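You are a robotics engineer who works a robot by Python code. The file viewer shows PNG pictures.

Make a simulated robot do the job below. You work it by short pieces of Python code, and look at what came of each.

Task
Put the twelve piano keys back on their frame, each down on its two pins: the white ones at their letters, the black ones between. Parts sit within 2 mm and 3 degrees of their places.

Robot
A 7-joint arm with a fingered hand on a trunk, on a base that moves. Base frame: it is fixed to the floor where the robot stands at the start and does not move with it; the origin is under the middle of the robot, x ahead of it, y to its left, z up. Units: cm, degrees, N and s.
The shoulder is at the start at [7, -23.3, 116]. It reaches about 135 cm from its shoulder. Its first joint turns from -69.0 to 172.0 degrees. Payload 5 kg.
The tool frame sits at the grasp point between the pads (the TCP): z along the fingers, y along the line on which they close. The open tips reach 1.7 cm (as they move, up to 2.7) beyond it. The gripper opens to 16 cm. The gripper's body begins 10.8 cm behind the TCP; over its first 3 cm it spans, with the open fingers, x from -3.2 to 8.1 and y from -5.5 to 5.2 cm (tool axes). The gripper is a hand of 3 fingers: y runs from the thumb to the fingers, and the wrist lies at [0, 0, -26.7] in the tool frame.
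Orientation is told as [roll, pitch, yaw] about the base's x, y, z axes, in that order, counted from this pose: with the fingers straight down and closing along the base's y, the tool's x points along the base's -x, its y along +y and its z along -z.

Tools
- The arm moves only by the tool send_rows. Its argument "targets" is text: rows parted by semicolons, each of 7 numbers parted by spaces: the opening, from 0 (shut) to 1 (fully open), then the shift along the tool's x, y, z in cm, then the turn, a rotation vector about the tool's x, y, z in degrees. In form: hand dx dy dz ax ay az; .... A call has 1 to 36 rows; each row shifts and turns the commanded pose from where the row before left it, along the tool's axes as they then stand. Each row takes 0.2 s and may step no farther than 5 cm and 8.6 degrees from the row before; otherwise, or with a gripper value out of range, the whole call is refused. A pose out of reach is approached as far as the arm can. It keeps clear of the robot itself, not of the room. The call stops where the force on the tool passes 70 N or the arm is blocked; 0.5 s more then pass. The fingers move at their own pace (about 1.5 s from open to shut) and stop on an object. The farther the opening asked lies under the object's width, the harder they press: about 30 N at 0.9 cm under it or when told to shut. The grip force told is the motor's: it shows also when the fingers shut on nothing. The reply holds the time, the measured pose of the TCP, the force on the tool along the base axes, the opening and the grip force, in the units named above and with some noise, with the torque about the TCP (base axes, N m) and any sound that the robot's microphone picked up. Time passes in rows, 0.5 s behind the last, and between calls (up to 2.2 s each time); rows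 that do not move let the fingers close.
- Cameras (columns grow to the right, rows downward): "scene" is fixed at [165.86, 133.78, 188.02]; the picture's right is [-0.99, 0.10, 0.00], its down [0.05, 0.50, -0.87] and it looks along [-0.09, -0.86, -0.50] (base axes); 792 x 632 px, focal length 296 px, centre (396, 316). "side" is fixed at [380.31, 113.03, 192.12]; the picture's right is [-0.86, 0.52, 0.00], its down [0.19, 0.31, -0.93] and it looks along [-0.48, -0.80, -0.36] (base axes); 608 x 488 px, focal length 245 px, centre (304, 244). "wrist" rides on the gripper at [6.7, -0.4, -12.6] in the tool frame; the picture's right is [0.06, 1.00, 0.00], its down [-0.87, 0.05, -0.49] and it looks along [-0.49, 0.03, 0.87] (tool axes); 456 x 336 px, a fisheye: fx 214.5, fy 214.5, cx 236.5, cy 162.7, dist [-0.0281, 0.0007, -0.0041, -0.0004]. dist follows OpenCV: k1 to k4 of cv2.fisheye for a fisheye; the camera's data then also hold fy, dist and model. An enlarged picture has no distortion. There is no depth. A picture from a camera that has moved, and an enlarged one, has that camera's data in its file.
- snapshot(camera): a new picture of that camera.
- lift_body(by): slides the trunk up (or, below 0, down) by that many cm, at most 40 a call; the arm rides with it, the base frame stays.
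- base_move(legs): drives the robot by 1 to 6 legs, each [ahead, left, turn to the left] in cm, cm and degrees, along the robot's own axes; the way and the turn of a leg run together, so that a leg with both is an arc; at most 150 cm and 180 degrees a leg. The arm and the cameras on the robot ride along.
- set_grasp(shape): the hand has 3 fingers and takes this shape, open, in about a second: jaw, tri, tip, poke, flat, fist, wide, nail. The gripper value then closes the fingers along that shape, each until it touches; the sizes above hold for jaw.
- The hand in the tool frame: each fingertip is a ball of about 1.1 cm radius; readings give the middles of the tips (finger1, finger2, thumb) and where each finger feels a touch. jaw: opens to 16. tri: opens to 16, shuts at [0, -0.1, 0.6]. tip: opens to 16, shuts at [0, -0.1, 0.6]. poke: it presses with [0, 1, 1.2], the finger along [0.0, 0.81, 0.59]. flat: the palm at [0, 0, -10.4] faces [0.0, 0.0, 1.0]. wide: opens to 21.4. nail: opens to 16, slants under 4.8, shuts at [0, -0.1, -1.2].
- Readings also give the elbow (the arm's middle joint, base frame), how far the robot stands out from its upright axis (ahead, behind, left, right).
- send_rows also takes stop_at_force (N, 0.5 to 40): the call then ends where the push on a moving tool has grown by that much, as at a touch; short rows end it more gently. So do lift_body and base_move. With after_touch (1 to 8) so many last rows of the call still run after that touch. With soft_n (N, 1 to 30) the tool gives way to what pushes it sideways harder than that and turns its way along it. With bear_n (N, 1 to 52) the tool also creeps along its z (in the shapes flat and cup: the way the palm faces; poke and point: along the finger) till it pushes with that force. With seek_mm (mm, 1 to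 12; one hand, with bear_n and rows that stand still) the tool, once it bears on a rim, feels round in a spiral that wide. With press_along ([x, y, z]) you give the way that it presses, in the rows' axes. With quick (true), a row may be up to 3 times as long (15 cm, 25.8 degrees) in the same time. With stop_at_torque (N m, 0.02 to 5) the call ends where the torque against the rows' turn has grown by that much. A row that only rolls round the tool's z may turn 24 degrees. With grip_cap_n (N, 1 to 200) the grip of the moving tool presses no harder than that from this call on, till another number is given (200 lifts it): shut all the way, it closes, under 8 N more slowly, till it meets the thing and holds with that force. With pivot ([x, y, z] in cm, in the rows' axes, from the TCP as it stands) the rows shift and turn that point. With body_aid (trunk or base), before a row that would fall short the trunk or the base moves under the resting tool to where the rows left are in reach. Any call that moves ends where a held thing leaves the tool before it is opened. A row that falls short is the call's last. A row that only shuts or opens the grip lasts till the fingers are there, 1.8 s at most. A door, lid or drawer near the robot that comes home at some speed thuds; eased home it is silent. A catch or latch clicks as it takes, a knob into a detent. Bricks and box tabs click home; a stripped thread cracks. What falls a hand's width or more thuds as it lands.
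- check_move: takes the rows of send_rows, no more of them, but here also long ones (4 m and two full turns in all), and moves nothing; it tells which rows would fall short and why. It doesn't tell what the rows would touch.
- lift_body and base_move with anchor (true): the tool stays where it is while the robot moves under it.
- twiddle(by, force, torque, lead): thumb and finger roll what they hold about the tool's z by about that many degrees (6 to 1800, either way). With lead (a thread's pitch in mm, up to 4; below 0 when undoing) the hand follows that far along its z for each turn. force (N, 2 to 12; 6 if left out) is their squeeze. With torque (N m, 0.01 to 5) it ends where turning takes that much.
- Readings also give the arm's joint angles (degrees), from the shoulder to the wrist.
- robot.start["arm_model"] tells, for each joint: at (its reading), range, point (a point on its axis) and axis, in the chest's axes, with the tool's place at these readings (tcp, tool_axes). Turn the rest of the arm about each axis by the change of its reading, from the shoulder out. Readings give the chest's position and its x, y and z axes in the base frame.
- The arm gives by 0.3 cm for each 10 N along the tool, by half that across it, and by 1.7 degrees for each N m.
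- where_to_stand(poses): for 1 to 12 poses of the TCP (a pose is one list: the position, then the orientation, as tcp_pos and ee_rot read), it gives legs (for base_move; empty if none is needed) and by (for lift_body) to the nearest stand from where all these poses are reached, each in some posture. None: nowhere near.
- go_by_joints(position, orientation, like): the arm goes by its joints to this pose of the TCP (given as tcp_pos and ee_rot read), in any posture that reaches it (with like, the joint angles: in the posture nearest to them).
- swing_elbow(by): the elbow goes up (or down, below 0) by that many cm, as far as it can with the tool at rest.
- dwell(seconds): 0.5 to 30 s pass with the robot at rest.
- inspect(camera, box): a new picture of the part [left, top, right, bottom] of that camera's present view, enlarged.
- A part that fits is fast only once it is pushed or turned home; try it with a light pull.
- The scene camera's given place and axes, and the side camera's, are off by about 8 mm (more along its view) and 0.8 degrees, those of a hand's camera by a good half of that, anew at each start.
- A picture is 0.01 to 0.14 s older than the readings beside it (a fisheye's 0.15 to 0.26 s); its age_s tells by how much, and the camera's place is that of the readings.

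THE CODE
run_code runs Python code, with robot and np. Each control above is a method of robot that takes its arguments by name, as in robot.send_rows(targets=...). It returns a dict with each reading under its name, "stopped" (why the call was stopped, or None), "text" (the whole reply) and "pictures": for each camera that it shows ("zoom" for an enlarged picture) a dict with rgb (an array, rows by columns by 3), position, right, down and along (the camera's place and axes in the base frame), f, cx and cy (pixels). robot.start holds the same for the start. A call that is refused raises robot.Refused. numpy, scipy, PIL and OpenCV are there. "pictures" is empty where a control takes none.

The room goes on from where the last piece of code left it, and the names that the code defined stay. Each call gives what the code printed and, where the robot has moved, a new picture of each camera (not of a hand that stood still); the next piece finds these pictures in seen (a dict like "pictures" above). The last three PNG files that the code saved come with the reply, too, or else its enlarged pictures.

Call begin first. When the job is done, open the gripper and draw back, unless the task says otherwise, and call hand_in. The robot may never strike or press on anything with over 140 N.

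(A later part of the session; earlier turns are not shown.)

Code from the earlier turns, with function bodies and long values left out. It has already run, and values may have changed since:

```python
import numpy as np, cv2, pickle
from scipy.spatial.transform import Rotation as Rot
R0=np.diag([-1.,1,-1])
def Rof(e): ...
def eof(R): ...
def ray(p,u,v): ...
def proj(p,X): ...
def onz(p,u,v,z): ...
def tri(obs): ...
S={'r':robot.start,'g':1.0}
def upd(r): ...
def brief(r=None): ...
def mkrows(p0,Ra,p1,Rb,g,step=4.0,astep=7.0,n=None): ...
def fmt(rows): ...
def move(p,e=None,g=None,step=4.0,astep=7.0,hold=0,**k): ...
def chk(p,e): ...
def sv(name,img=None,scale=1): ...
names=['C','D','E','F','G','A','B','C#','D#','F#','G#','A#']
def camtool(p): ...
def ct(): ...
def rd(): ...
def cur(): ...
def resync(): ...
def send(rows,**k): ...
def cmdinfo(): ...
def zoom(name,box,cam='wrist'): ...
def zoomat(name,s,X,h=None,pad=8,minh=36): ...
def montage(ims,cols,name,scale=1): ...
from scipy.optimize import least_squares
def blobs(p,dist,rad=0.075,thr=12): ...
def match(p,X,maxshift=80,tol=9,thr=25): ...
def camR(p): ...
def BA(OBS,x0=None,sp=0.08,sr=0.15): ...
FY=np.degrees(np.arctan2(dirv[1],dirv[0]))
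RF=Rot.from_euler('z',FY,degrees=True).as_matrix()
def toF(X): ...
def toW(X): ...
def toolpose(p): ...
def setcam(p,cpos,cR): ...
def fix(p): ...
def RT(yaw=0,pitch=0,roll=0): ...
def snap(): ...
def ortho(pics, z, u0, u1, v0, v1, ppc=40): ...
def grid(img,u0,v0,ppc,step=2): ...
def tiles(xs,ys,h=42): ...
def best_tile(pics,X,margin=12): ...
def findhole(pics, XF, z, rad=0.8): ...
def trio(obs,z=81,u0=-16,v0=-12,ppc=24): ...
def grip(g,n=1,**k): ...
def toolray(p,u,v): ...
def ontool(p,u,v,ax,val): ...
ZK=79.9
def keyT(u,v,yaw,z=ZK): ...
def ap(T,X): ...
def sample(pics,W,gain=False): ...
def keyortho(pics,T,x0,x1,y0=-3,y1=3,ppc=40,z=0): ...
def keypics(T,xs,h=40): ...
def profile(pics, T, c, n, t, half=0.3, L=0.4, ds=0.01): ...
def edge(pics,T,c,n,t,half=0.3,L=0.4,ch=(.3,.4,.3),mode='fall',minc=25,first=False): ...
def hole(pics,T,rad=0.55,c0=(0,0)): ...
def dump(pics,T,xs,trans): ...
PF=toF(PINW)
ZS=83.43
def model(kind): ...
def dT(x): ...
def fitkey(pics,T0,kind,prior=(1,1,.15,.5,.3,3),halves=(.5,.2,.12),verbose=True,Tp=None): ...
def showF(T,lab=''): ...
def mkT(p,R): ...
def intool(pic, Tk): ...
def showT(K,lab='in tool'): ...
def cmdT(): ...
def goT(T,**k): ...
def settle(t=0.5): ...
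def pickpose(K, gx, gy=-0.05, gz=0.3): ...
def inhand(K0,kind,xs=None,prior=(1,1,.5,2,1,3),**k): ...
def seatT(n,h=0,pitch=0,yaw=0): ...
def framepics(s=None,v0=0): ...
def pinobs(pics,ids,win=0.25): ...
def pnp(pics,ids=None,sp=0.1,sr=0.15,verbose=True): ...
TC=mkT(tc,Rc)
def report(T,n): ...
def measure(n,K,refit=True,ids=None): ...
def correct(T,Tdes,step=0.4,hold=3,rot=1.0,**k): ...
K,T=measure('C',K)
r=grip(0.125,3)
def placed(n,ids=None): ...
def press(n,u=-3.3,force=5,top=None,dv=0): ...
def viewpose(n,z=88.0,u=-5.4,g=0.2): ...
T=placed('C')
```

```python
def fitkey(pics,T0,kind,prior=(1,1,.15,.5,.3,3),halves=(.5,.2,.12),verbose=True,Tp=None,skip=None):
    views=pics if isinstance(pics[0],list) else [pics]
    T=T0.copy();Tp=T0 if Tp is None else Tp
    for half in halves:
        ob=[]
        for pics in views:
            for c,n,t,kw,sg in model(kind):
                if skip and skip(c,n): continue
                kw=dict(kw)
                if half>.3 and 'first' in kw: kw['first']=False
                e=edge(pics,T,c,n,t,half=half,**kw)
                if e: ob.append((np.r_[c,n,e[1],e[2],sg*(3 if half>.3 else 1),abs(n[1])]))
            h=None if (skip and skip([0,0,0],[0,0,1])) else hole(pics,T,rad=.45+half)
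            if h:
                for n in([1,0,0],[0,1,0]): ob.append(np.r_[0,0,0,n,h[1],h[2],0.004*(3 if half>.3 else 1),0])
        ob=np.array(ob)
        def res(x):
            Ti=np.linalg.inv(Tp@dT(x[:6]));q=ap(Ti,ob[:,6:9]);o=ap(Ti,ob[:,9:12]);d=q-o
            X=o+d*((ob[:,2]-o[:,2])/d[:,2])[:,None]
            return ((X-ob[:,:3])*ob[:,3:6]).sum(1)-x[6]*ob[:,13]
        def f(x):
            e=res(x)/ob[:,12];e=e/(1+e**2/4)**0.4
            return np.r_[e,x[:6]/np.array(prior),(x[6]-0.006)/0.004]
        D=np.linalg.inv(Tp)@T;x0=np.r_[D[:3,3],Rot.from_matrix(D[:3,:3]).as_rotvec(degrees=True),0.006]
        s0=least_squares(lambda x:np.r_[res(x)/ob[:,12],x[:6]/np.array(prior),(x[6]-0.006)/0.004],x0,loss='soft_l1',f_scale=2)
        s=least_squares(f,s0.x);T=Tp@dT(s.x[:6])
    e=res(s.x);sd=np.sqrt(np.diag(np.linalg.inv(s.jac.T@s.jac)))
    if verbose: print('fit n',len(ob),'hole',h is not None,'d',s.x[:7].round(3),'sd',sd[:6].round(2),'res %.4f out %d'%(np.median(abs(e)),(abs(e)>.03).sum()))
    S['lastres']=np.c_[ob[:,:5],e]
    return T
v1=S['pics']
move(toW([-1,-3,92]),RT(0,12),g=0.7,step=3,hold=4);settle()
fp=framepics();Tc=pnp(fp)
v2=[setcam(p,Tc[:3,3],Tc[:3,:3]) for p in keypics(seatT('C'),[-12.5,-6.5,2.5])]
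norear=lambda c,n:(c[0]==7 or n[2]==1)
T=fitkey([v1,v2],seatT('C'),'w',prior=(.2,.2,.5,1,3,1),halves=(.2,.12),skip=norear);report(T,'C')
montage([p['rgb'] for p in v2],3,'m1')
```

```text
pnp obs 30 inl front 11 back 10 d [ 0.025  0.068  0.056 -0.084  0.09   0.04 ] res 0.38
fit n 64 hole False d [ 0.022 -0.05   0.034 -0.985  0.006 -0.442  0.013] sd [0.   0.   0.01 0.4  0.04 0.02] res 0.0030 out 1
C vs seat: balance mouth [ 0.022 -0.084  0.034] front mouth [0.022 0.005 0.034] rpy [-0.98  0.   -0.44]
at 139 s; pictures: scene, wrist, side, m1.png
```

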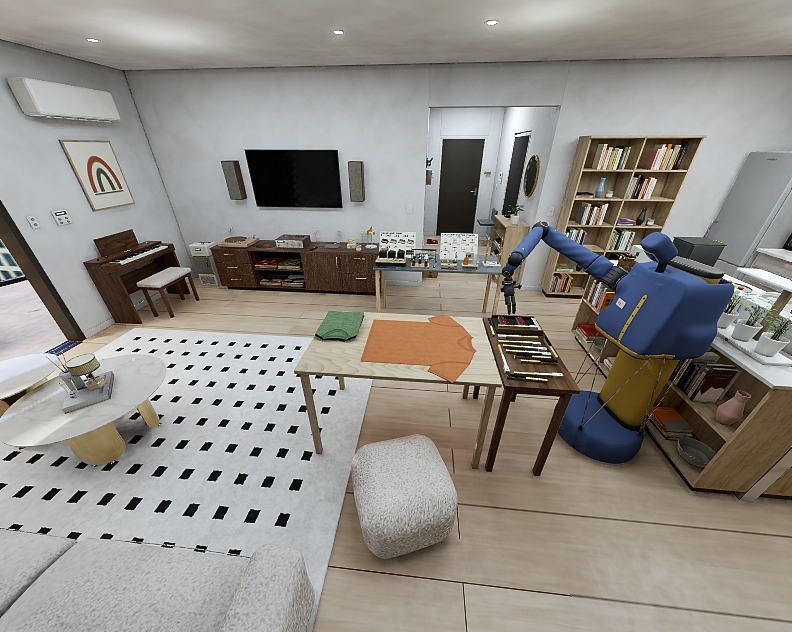

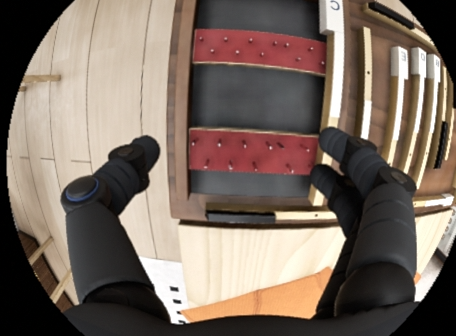

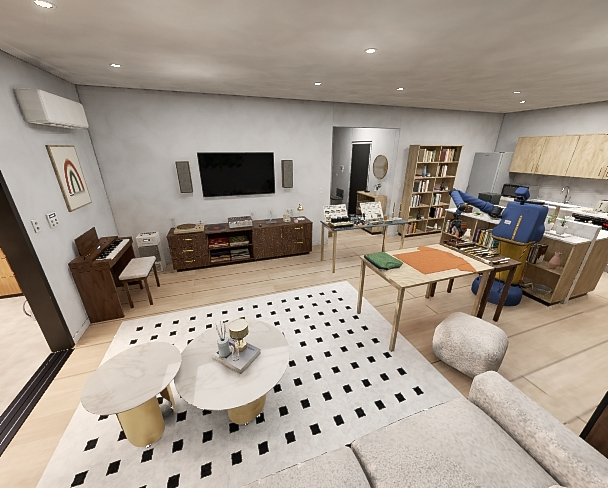

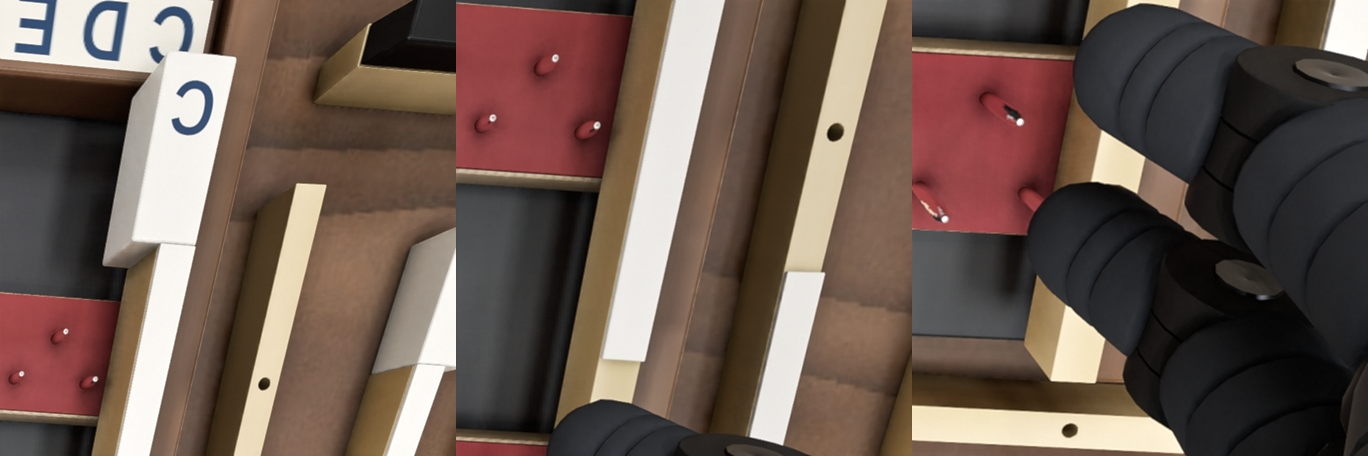

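```python
ZS=83.45
KEYS={'D':keyT(0.1,26.27,-3.7),'E':keyT(1.97,21.28,0.1),'F':keyT(-0.2,52.2,0.2),'B':keyT(-0.6,31.5,-1.8),'A':keyT(9.7,32.6,-90.5),'G':keyT(-10.75,14.55,181.5)}
def safe(z=91,g=None):
    if S['cp'][2]<z-0.01: move([*S['cp'][:2],z],step=2,g=g)
def yawpath(p,R,g=None,**k):
    # turn the long way round if needed: keep yaw (frame) within -100..215
    def yw(R): 
        y=eof(R)[2]-FY
        return (y+120)%360-120
    y0,y1=yw(S['cR']),yw(R)
    if abs(y1-y0)>150: move((S['cp']+p)/2,RT((y0+y1)/2),g=g,step=3)
    return move(p,R,g=g,step=3,**k)
def hover(Tk,kind,gx=-5.5,h=2.6,g=0.125,ztravel=90):
    yaw=np.degrees(np.arctan2(Tk[1,0],Tk[0,0]));R=Rot.from_euler('z',yaw,degrees=True).as_matrix()@R0
    p=ap(Tk,[gx,0,0]);safe(ztravel)
    yawpath(np.r_[p[:2],ztravel],R,g=g)
    move(np.r_[p[:2],ZK+h],R,g=g,step=2,hold=4);settle()
    pics=keypics(Tk,[-12.5,-6.5,2.5] if kind=='w' else [-12,-6.5,0.5]);S['pics']=pics
    T=fitkey(pics,Tk,kind,prior=(1,1,.3,.3,.3,3));showF(T);K=intool(pics[0],T);showT(K);return K,T
def take(K,kind,gx=-5.5,gy=-0.05,gz=0.5,lift=4,cap=12):
    G=pickpose(K,gx,gy,gz)
    move(np.r_[G[:2,3],S['cp'][2]],G[:3,:3])
    r=goT(G,step=0.5,hold=2,stop_at_force=4);brief()
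    if r['stopped']: return None
    r=grip(0.0,2,grip_cap_n=6);r=grip(0.0,3,grip_cap_n=cap);brief();print(r['fingertips'],r.get('touch'))
    K1=inhand(mkT([gx,gy,gz],R0),kind)
    r=move(S['cp']+[0,0,lift],step=0.8,hold=3);settle();brief();print(r.get('touch'))
    return inhand(K1,kind,prior=(.3,.3,.3,2,1,1),halves=(.2,.12))
K,T=hover(KEYS['D'],'w')
K=take(K,'w',gz=0.55)
montage([p['rgb'] for p in S['pics']],3,'m1')
```

```text
fit n 40 hole True d [ 0.054  0.115 -0.116  0.048 -0.113  0.062  0.007] sd [0.   0.   0.   0.24 0.03 0.01] res 0.0014 out 0
 hole uvz [ 0.162 26.381 79.784] rpy [ 0.05 -0.11 -3.64]
in tool [-5.521  0.164  2.777] rpy [-0.29 -0.12 -0.2 ]
t 145.5 p [68.94, -7.08, 80.35] e [0.2, 0.1, -15.8] F [-0.3, 0.1, 0.1] M [0.0, 0.0, -0.02] w 1.91 gf 0.1 stop None
t 147.4 p [68.95, -7.08, 80.36] e [0.2, 0.1, -15.8] F [0.1, 0.6, 0.2] M [-0.01, 0.01, 0.01] w 0.77 gf 12.2 stop None
[[1.5, 1.33, 0.7], [-1.51, 1.33, 0.62], [-0.01, -1.58, 0.46]] [[1.5, 0.54, 0.57], [-1.53, 0.57, 0.56], [-0.07, -0.6, 0.46]]
fit n 39 hole True d [ 0.042 -0.021  0.051 -1.38  -0.236  0.193  0.006] sd [0.   0.   0.   0.34 0.02 0.02] res 0.0021 out 0
in tool [-5.542 -0.071  0.499] rpy [-1.38 -0.23  0.2 ]
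t 149.6 p [68.88, -7.18, 84.36] e [0.2, 0.1, -15.8] F [0.1, 0.5, -0.8] M [0.01, -0.02, 0.0] w 0.77 gf 12.1 stop None
[[1.48, 0.61, 0.72], [-1.49, 0.54, 0.52], [-0.03, -0.64, 0.56]]
fit n 35 hole True d [-0.007 -0.003  0.038 -0.242 -0.486 -0.018  0.004] sd [0.   0.   0.01 0.75 0.07 0.02] res 0.0032 out 2
in tool [-5.535 -0.073  0.461] rpy [-1.62 -0.72  0.19]
at 150 s; pictures: scene, wrist, side, m1.png
```

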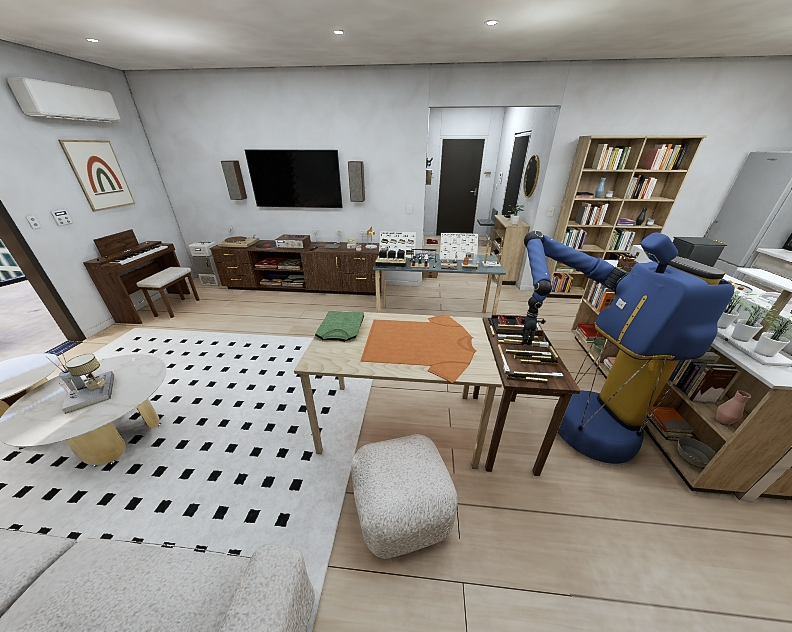

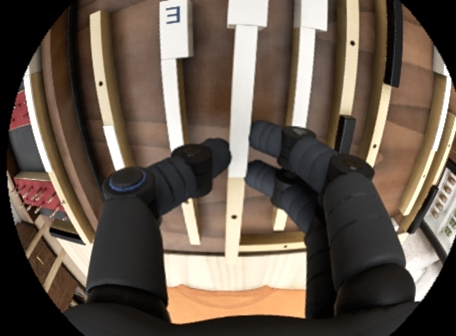

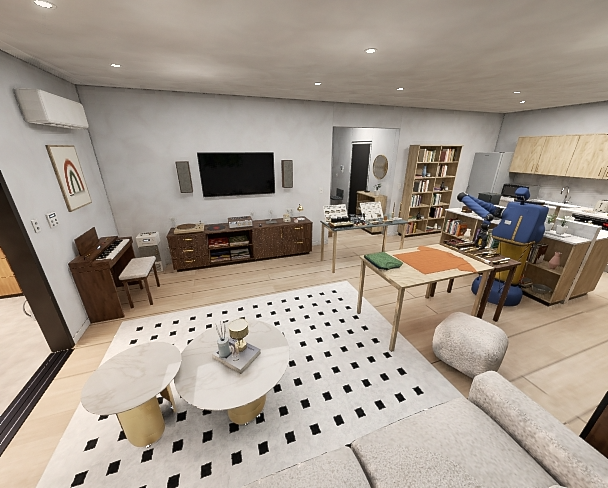

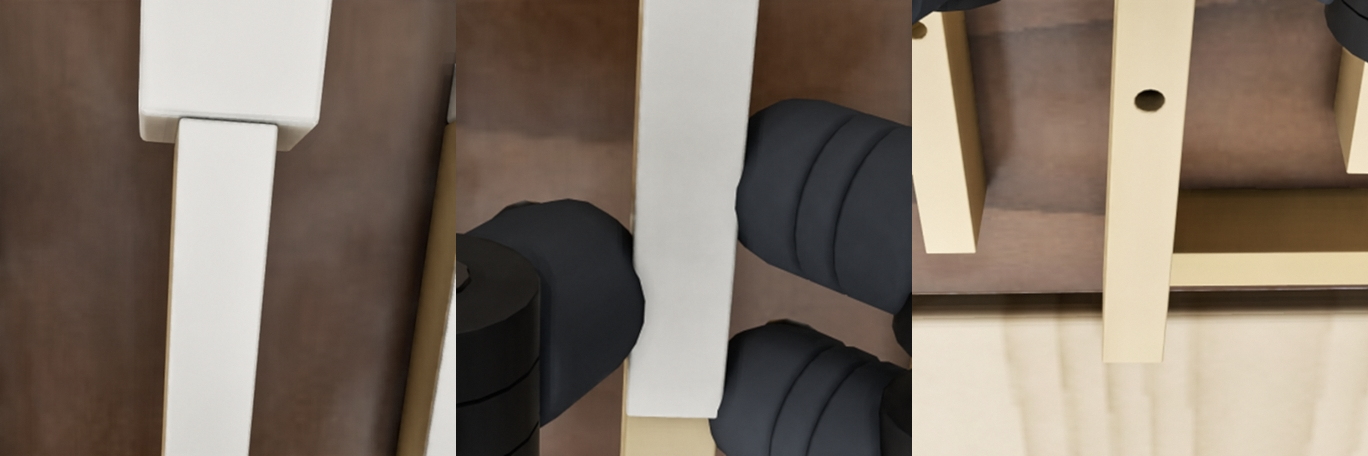

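```python
def measure(n,K,refit=True,ids=None,skip=None):
    kind='w' if len(n)==1 else 'b'
    if refit: K=inhand(K,kind,prior=(.1,.1,.1,1,.7,.5),halves=(.15,.1),skip=skip or (lambda c,n:c[0]==7))
    fp=framepics();Tc=pnp(fp,ids);S['fp']=[setcam(p,Tc[:3,3],Tc[:3,:3]) for p in fp]
    T=Tc@np.linalg.inv(TC)@K;report(T,n);S['Tc']=Tc;return K,T
def bring(n,K,h=3.2,pitch=0,yaw=0,zt=90):
    safe(zt);Td=seatT(n,h,pitch,yaw)@np.linalg.inv(K)
    yawpath(np.r_[Td[:2,3],zt],Td[:3,:3])
    goT(Td,step=1.2,hold=3);settle();brief()
    return measure(n,K)
K,T=bring('D',K,pitch=-0.5)
correct(T,seatT('D',2.75,pitch=-0.5));K,T=measure('D',K)
montage([p['rgb'] for p in S['pics']],3,'m1')
```

```text
t 154.6 p [63.99, -28.74, 87.19] e [1.6, 0.2, -12.4] F [-0.1, 0.1, -0.8] M [0.0, -0.03, 0.05] w 0.77 gf 12.2 stop None
fit n 35 hole True d [ 0.01   0.     0.012  0.026 -0.146 -0.035  0.003] sd [0.   0.   0.01 0.63 0.07 0.02] res 0.0026 out 2
in tool [-5.544 -0.072  0.448] rpy [-1.6  -0.87  0.16]
pnp obs 19 inl front 9 back 3 d [ 0.008 -0.019  0.031 -0.004  0.102 -0.053] res 0.22
D vs seat: balance mouth [ 0.019 -0.238  3.254] front mouth [ 0.02  -0.195  3.134] rpy [-0.03 -0.6  -0.21]
  F [-0.11, -0.04, -0.42] M [0.02, -0.02, -0.01] w 0.77 None
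fit n 35 hole True d [-0.002 -0.001  0.002 -0.015  0.007  0.011  0.003] sd [0.   0.   0.01 0.63 0.07 0.02] res 0.0039 out 2
in tool [-5.543 -0.073  0.446] rpy [-1.61 -0.86  0.17]
pnp obs 18 inl front 9 back 4 d [-0.069  0.003  0.172 -0.021  0.092 -0.01 ] res 0.25
D vs seat: balance mouth [-0.025  0.038  2.854] front mouth [-0.024 -0.029  2.731] rpy [ 0.08 -0.62  0.34]
at 156 s; pictures: scene, wrist, side, m1.png
```

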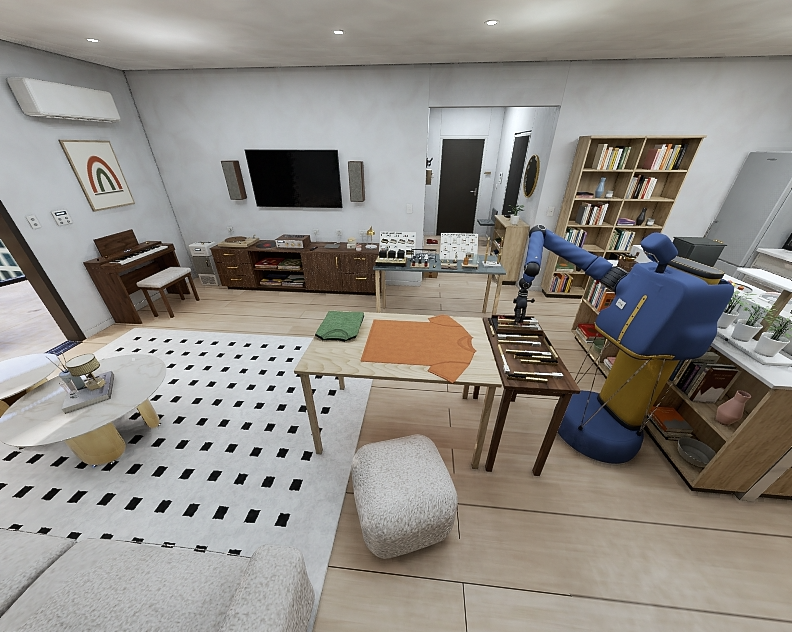

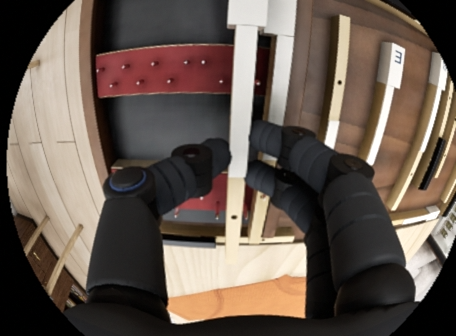

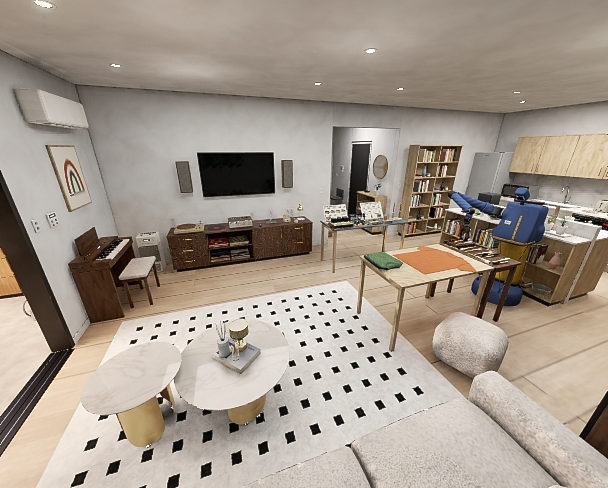

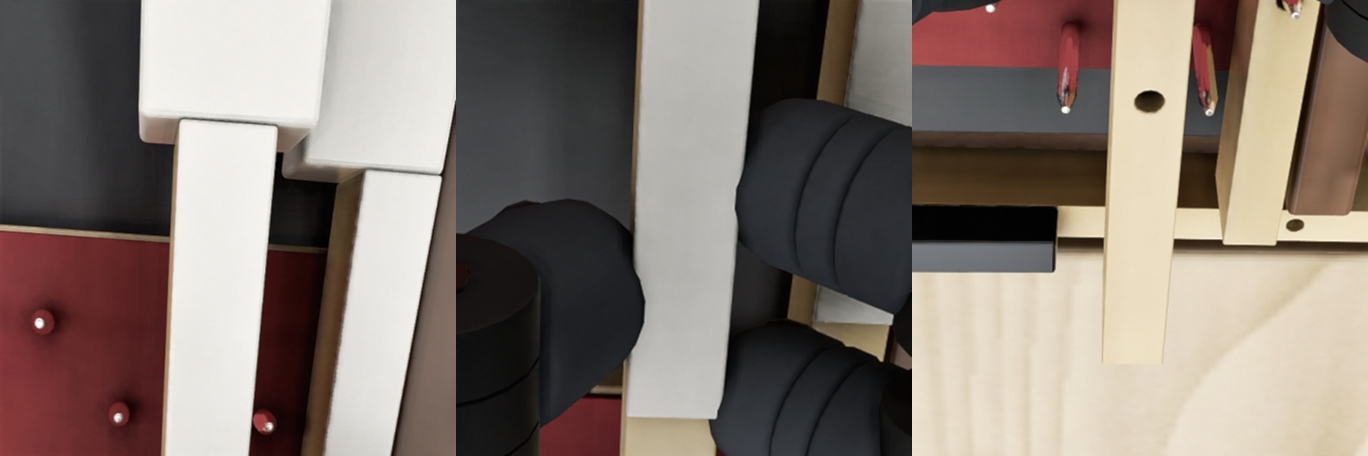

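```python
def lower(T,n,h,force=3,step=0.15,dv=0,du=0,w=0.3):
    D=np.linalg.inv(seatT(n))@T;fl=-11.5 if len(n)==1 else -12.5
    a=ap(D,[0,0,-2])-[0,0,-2];b=ap(D,[fl,0,-2])-[fl,0,-2]
    e=(1-w)*a+w*b;d=RF@np.array([du-e[0],dv-e[1],0])
    p0,R=cur();rows=mkrows(p0,R,p0+d+[0,0,-0.02],R,S['g'],n=1)+mkrows(p0,R,p0+[0,0,h-a[2]],R,S['g'],step=step)+[[S['g'],0,0,0,0,0,0]]*2
    r=send(rows,stop_at_force=force);st=r['stopped'];r=settle();print('  lower:',st and st[:20],'F',r['mean force'],'touch',r.get('touch'))
lower(T,'D',1.3);K,T=measure('D',K)
montage([p['rgb'] for p in S['pics']],3,'m1')
```

```text
lower: stopped in row 13: t F [-0.68, -1.41, 0.1] touch [[1.45, 0.63, 0.61], [-1.51, 0.53, 0.61], [0.0, -0.78, 0.47]]
fit n 35 hole True d [-0.002 -0.097  0.015 -0.125 -0.004 -0.779  0.004] sd [0.   0.   0.01 0.63 0.07 0.02] res 0.0025 out 1
in tool [-5.541 -0.17   0.429] rpy [-1.72 -0.89 -0.61]
pnp obs 19 inl front 8 back 6 d [-0.088  0.062  0.093  0.024  0.047 -0.045] res 0.27
D vs seat: balance mouth [0.028 0.063 1.374] front mouth [0.03  0.171 1.248] rpy [-0.11 -0.63 -0.54]
at 159 s; pictures: scene, wrist, side, m1.png
```

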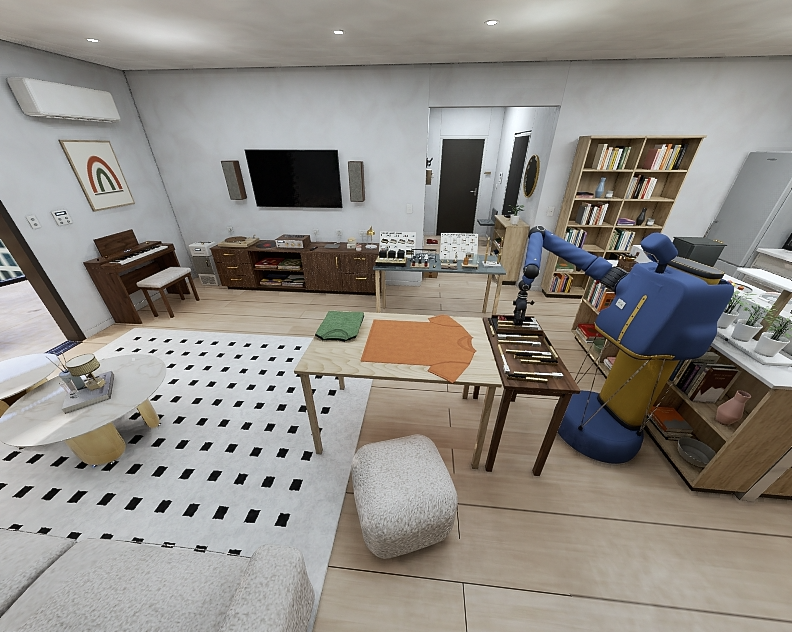

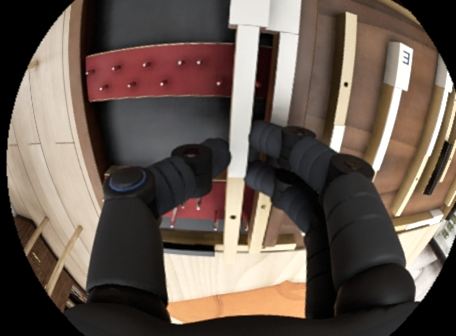

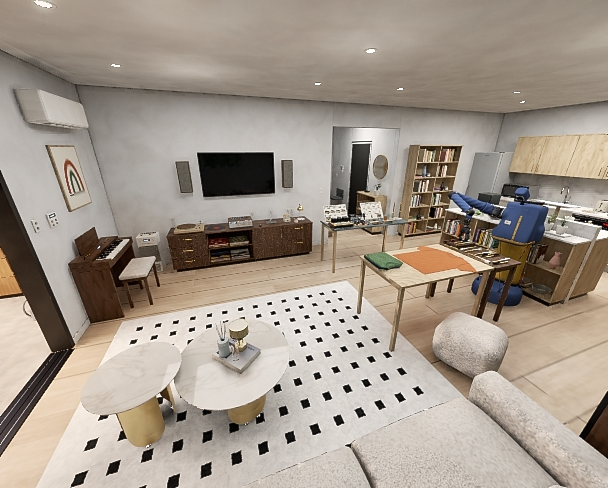

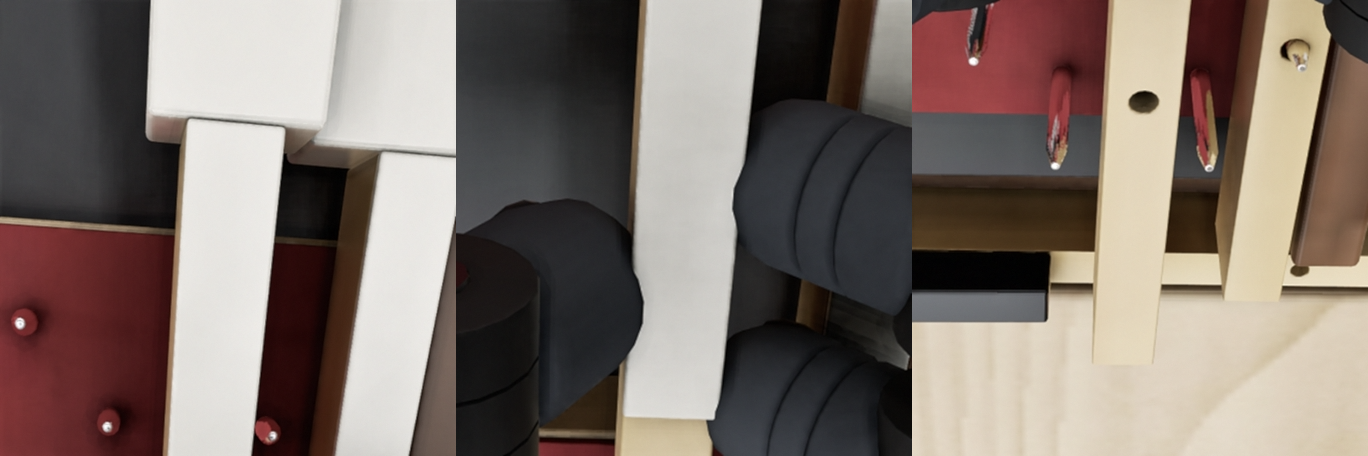

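```python
cmdinfo()
def tcpF(): 
    t=S['Tc']@np.linalg.inv(TC);print('   tcp by pins - cmd (frame axes)',((t[:3,3]-S['cp'])@RF).round(3),Rot.from_matrix(RF.T@t[:3,:3]@S['cR'].T@RF).as_rotvec(degrees=True).round(2))
tcpF()
move(S['cp']+RF@[-0.03,-0.15,0],hold=3);r=settle(1.0);print(r['mean force'])
K,T=measure('D',K);tcpF()
```

```text
cmd [ 64.27 -28.38  85.2 ] [  1.6   0.2 -12. ] rd-cmd [0. 0. 0.] [0. 0. 0.]
   tcp by pins - cmd (frame axes) [-0.152 -0.017  0.081] [0.01 0.04 0.02]
[0.11, -0.12, -0.6]
fit n 35 hole True d [ 0.005  0.108 -0.056  0.493  0.539  1.098  0.01 ] sd [0.   0.   0.01 0.63 0.07 0.03] res 0.0044 out 1
in tool [-5.548 -0.063  0.488] rpy [-1.24 -0.32  0.48]
pnp obs 19 inl front 9 back 5 d [-0.058  0.121  0.079  0.01   0.144 -0.033] res 0.22
D vs seat: balance mouth [-0.053  0.002  1.246] front mouth [-0.052 -0.124  1.242] rpy [ 0.38 -0.02  0.63]
   tcp by pins - cmd (frame axes) [-0.188 -0.06   0.016] [0.02 0.11 0.08]
at 161 s; pictures: scene, wrist, side, 417_zoom.png, 418_zoom.png, 419_zoom.png
```

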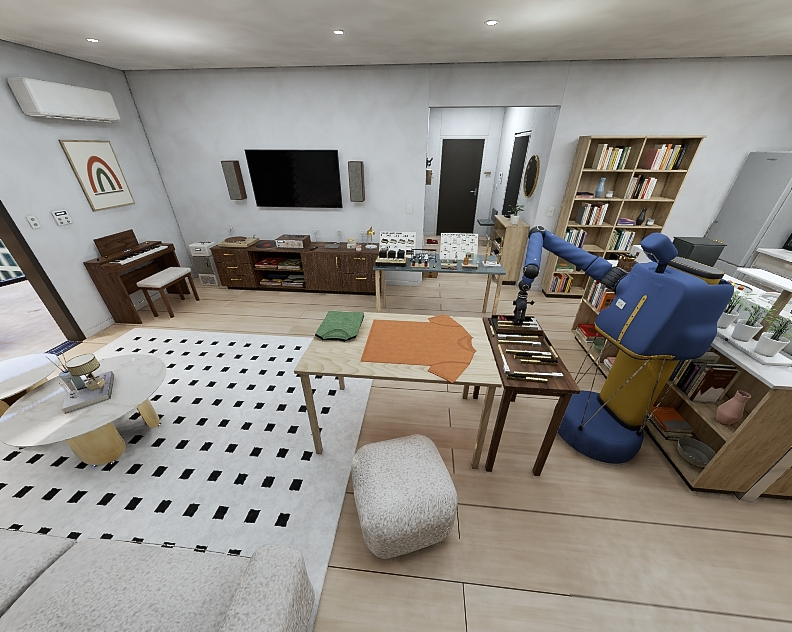

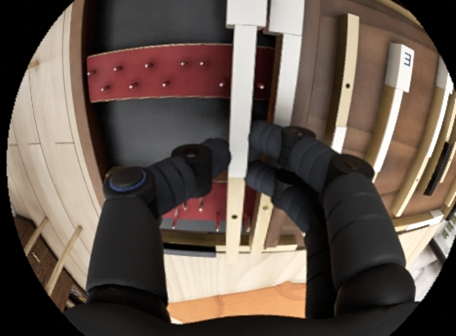

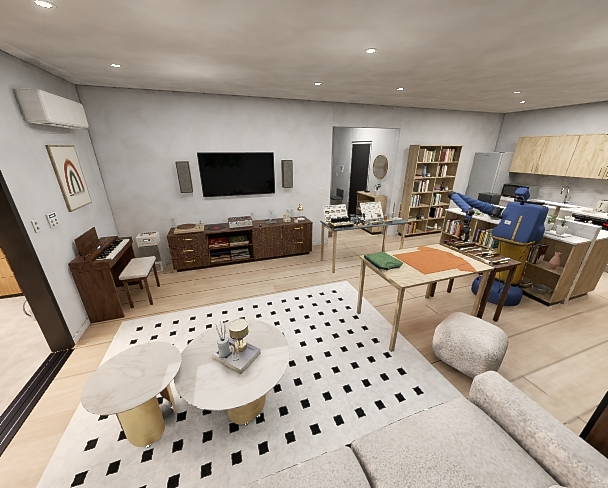

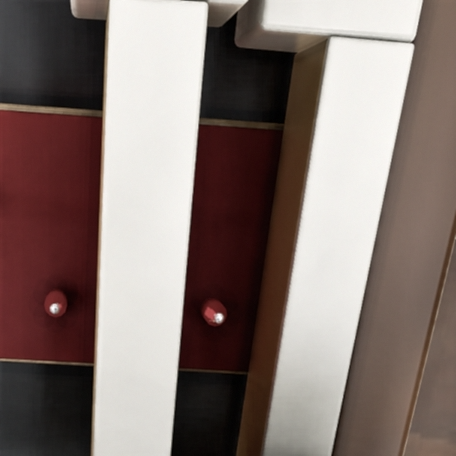

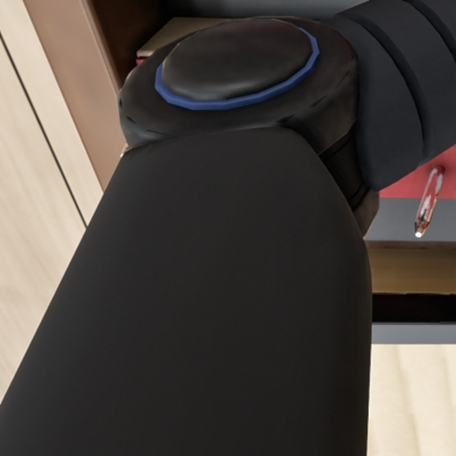

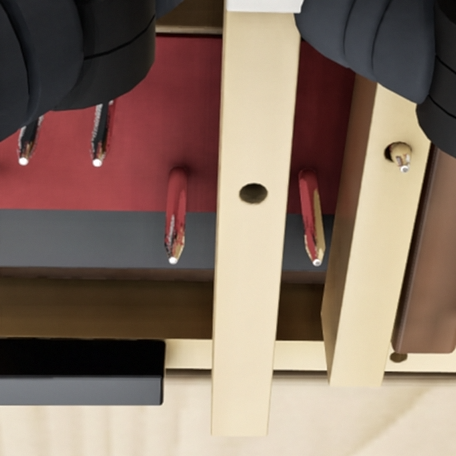

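```python
move(S['cp']+RF@[0.03,0.06,0],hold=2)
r=move(S['cp']+[0,0,-0.6],step=0.1,hold=1,stop_at_force=3);r=settle();print(r['mean force'],r.get('touch'))
K,T=measure('D',K);tcpF();print('tcp z',(S['Tc']@np.linalg.inv(TC))[2,3])
montage([p['rgb'] for p in S['pics']],3,'m1')
```

```text
STOPPED stopped in row 4: the force on the tool changed by as much as was asked; the commanded pose now lies on the row's line, as far along as the tool got
[-0.29, -0.56, -0.71] [[1.49, 0.57, 0.59], [-1.45, 0.58, 0.57], [0.06, -0.69, 0.49]]
fit n 35 hole True d [-0.    -0.051 -0.004 -0.09   0.045 -0.549  0.004] sd [0.   0.   0.01 0.63 0.07 0.02] res 0.0025 out 1
in tool [-5.548 -0.115  0.491] rpy [-1.33 -0.29 -0.07]
pnp obs 22 inl front 8 back 6 d [-0.05   0.074  0.026 -0.017  0.086 -0.009] res 0.3
D vs seat: balance mouth [0.032 0.063 1.192] front mouth [0.032 0.058 1.192] rpy [ 0.29 -0.    0.03]
   tcp by pins - cmd (frame axes) [-0.135 -0.029 -0.017] [-0.08  0.08  0.03]
tcp z 85.16291059870649
at 164 s; pictures: scene, wrist, side, m1.png
```

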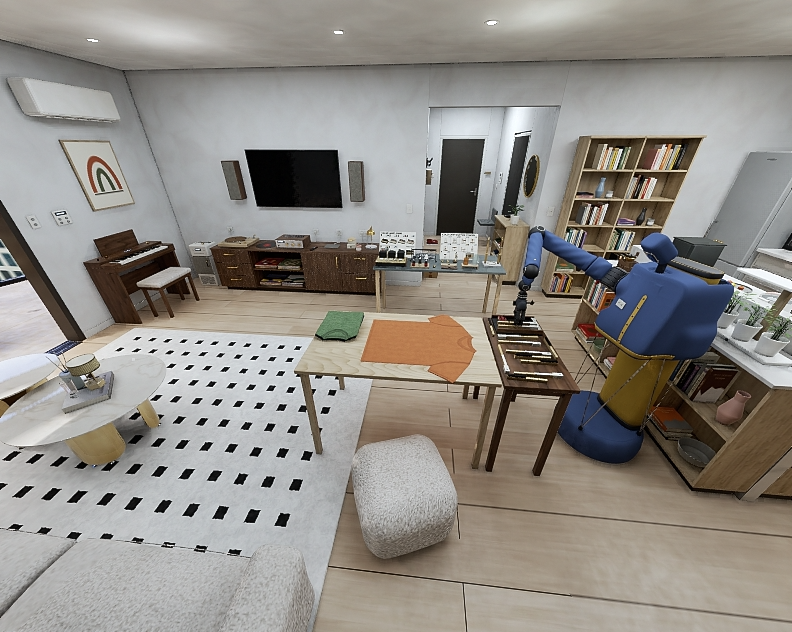

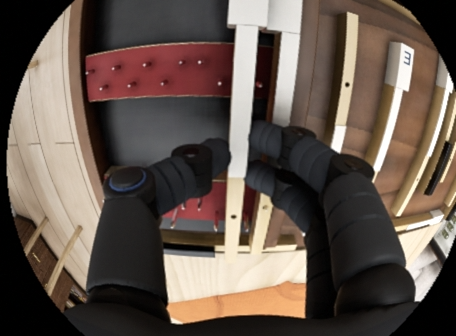

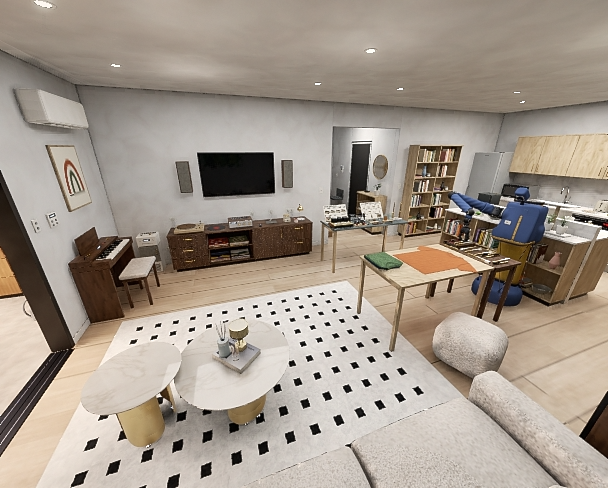

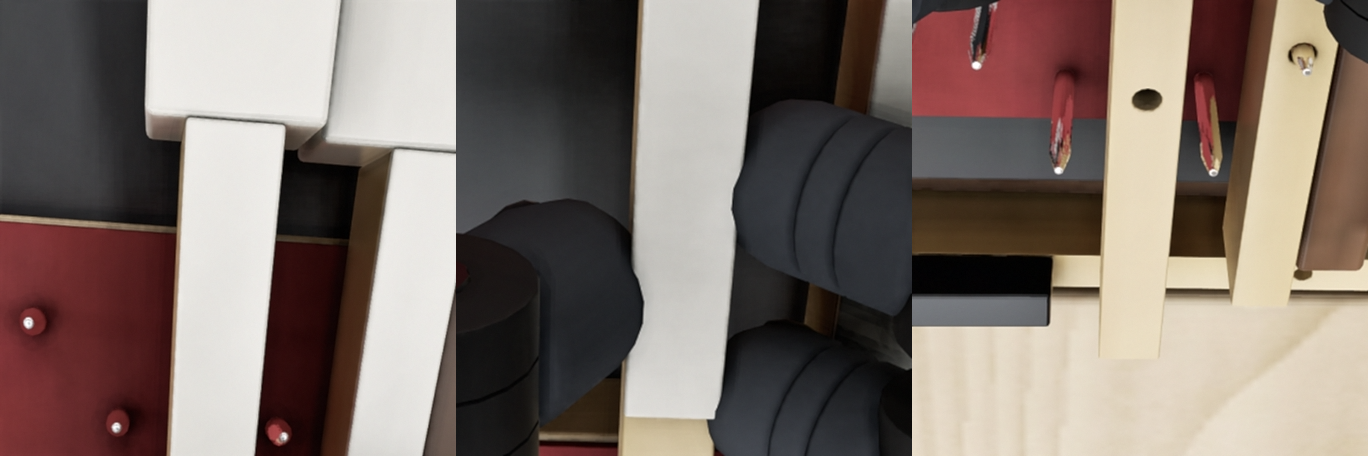

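```python
def release(up=0.12,g=0.095):
    if up: move(S['cp']+[0,0,up],hold=1)
    r=grip(g,3);brief()
    move(S['cp']+[0,0,1],step=0.5)
def placed(n,ids=None,skip=None):
    kind='w' if len(n)==1 else 'b'
    fp=framepics();Tc=pnp(fp,ids);S['fp']=[setcam(p,Tc[:3,3],Tc[:3,:3]) for p in fp]
    pics=[setcam(p,Tc[:3,3],Tc[:3,:3]) for p in keypics(seatT(n),[-12.5,-6.5,2.5] if kind=='w' else [-12,-6.5,0.5])];S['pics']=pics
    T=fitkey(pics,seatT(n),kind,prior=(.05,.2,.5,1,3,1),halves=(.3,.15,.12),skip=skip or norear);report(T,n);return T
release();viewpose('D')
T=placed('D');montage([p['rgb'] for p in S['pics']],3,'m1')
```

```text
t 166.1 p [64.11, -28.54, 85.2] e [1.7, 0.2, -11.9] F [-1.2, -2.1, 1.8] M [0.06, -0.01, -0.03] w 1.44 gf 0.0 stop None
pnp obs 22 inl front 10 back 5 d [-0.084  0.055  0.049 -0.004  0.102  0.028] res 0.29
fit n 34 hole False d [ 0.038 -0.047 -0.036  0.076  0.138 -0.111  0.014] sd [0.01 0.   0.04 0.7  0.44 0.03] res 0.0016 out 1
D vs seat: balance mouth [ 0.033 -0.044 -0.036] front mouth [ 0.033 -0.022 -0.009] rpy [ 0.08  0.14 -0.11]
at 169 s; pictures: scene, wrist, side, m1.png
```

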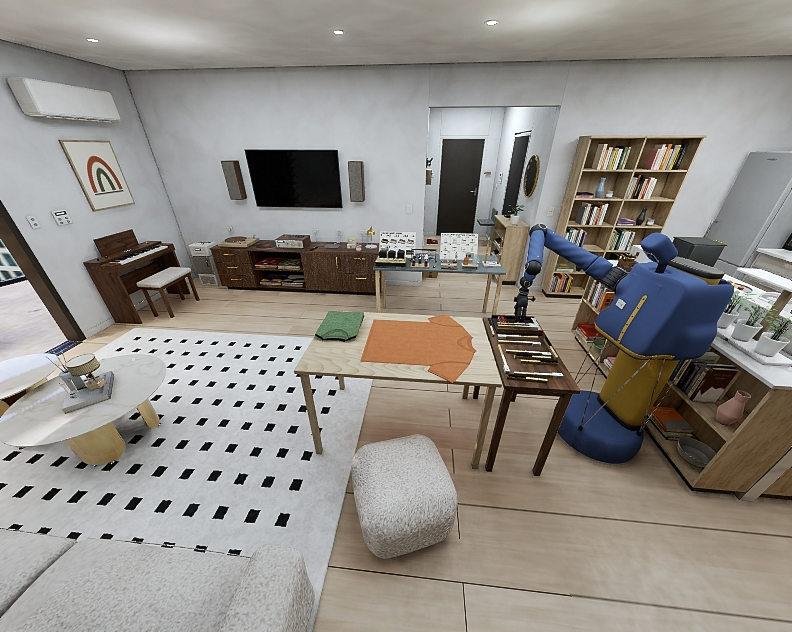

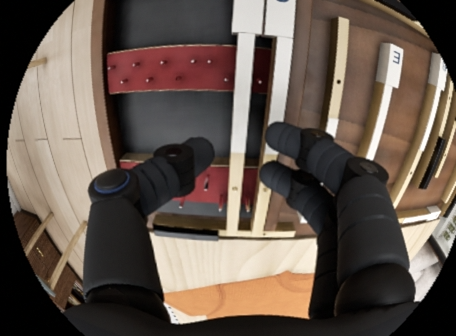

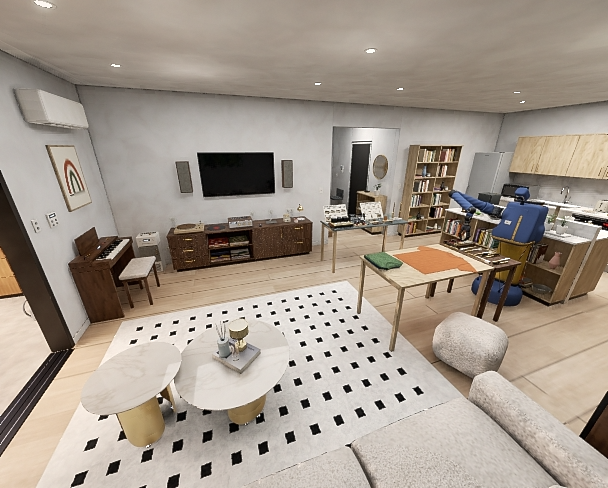

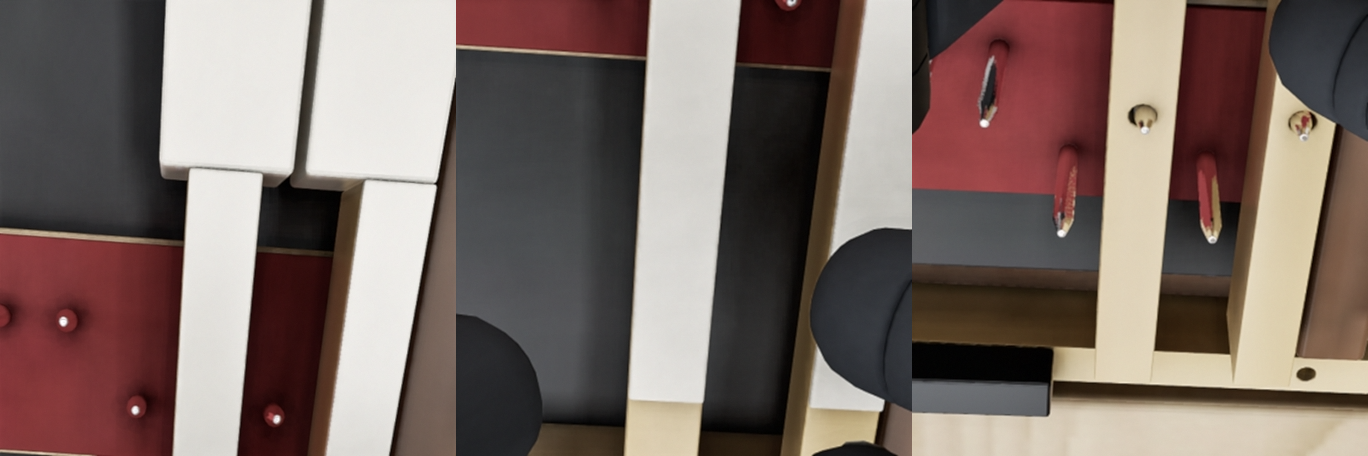

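```python
K,T=hover(KEYS['E'],'w')
K=take(K,'w',gz=0.55)
if K is not None:
    K,T=bring('E',K,pitch=-0.7);tcpF()
    correct(T,seatT('E',2.8,pitch=-0.7,yaw=0.1));settle(1.0);K,T=measure('E',K);tcpF()
montage([p['rgb'] for p in S['pics']],3,'m1')
```

```text
fit n 40 hole True d [ 0.104  0.034 -0.067  0.018 -0.01  -0.127  0.012] sd [0.   0.   0.   0.24 0.03 0.01] res 0.0015 out 0
 hole uvz [ 2.074 21.314 79.833] rpy [ 0.02 -0.01 -0.03]
in tool [-5.581  0.068  2.573] rpy [-0.   -0.13 -0.21]
t 175.1 p [69.4, -12.73, 80.24] e [0.0, 0.1, -11.9] F [-0.1, 0.2, 0.3] M [0.0, 0.0, 0.01] w 1.97 gf 0.1 stop None
t 177.0 p [69.4, -12.73, 80.24] e [0.0, 0.1, -11.9] F [0.1, 0.5, -0.3] M [0.05, 0.04, -0.01] w 0.78 gf 12.1 stop None
[[1.49, 1.29, 0.77], [-1.52, 1.43, 0.57], [-0.05, -1.61, 0.42]] [[1.47, 0.54, 0.57], [-1.51, 0.49, 0.59], [-0.02, -0.67, 0.5]]
fit n 38 hole True d [ 0.183 -0.042  0.118 -1.521 -0.092  0.346  0.007] sd [0.   0.   0.   0.33 0.02 0.02] res 0.0013 out 0
in tool [-5.683 -0.092  0.432] rpy [-1.52 -0.09  0.35]
t 179.2 p [69.46, -12.76, 84.27] e [0.0, 0.1, -11.9] F [0.6, -0.3, 0.2] M [-0.02, -0.01, -0.01] w 0.77 gf 11.6 stop None
[[1.46, 0.56, 0.64], [-1.46, 0.57, 0.6], [-0.02, -0.63, 0.48]]
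fit n 35 hole True d [-0.005 -0.011  0.043 -0.57  -0.576 -0.176  0.003] sd [0.   0.   0.01 0.73 0.07 0.02] res 0.0030 out 2
in tool [-5.679 -0.102  0.389] rpy [-2.09 -0.67  0.19]
t 183.9 p [63.16, -31.34, 86.92] e [1.9, 0.0, -12.3] F [0.1, 0.3, -0.6] M [0.02, 0.02, -0.01] w 0.79 gf 12.2 stop None
fit n 35 hole True d [ 0.004 -0.053  0.078 -0.093 -0.697 -0.415  0.004] sd [0.   0.   0.01 0.63 0.07 0.02] res 0.0024 out 2
in tool [-5.682 -0.152  0.309] rpy [-2.18 -1.38 -0.2 ]
pnp obs 19 inl front 7 back 5 d [-0.121  0.078  0.031  0.045  0.159 -0.044] res 0.43
E vs seat: balance mouth [-0.206 -0.129  3.265] front mouth [-0.203 -0.023  3.017] rpy [-0.21 -1.24 -0.53]
   tcp by pins - cmd (frame axes) [-0.227 -0.056  0.002] [-0.13  0.16 -0.12]
  F [-0.07, -0.13, -0.49] M [0.0, -0.01, 0.01] w 0.79 None
fit n 35 hole True d [-0.001  0.005  0.005  0.088 -0.045  0.023  0.005] sd [0.   0.   0.01 0.63 0.07 0.02] res 0.0035 out 2
in tool [-5.681 -0.147  0.304] rpy [-2.09 -1.43 -0.17]
pnp obs 19 inl front 9 back 6 d [-0.082  0.067 -0.012  0.047  0.083 -0.024] res 0.33
E vs seat: balance mouth [-0.026  0.034  2.778] front mouth [-0.024  0.028  2.6  ] rpy [ 0.14 -0.88  0.03]
   tcp by pins - cmd (frame axes) [-0.258 -0.025 -0.036] [-0.07  0.02 -0.21]
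at 186 s; pictures: scene, wrist, side, m1.png
```

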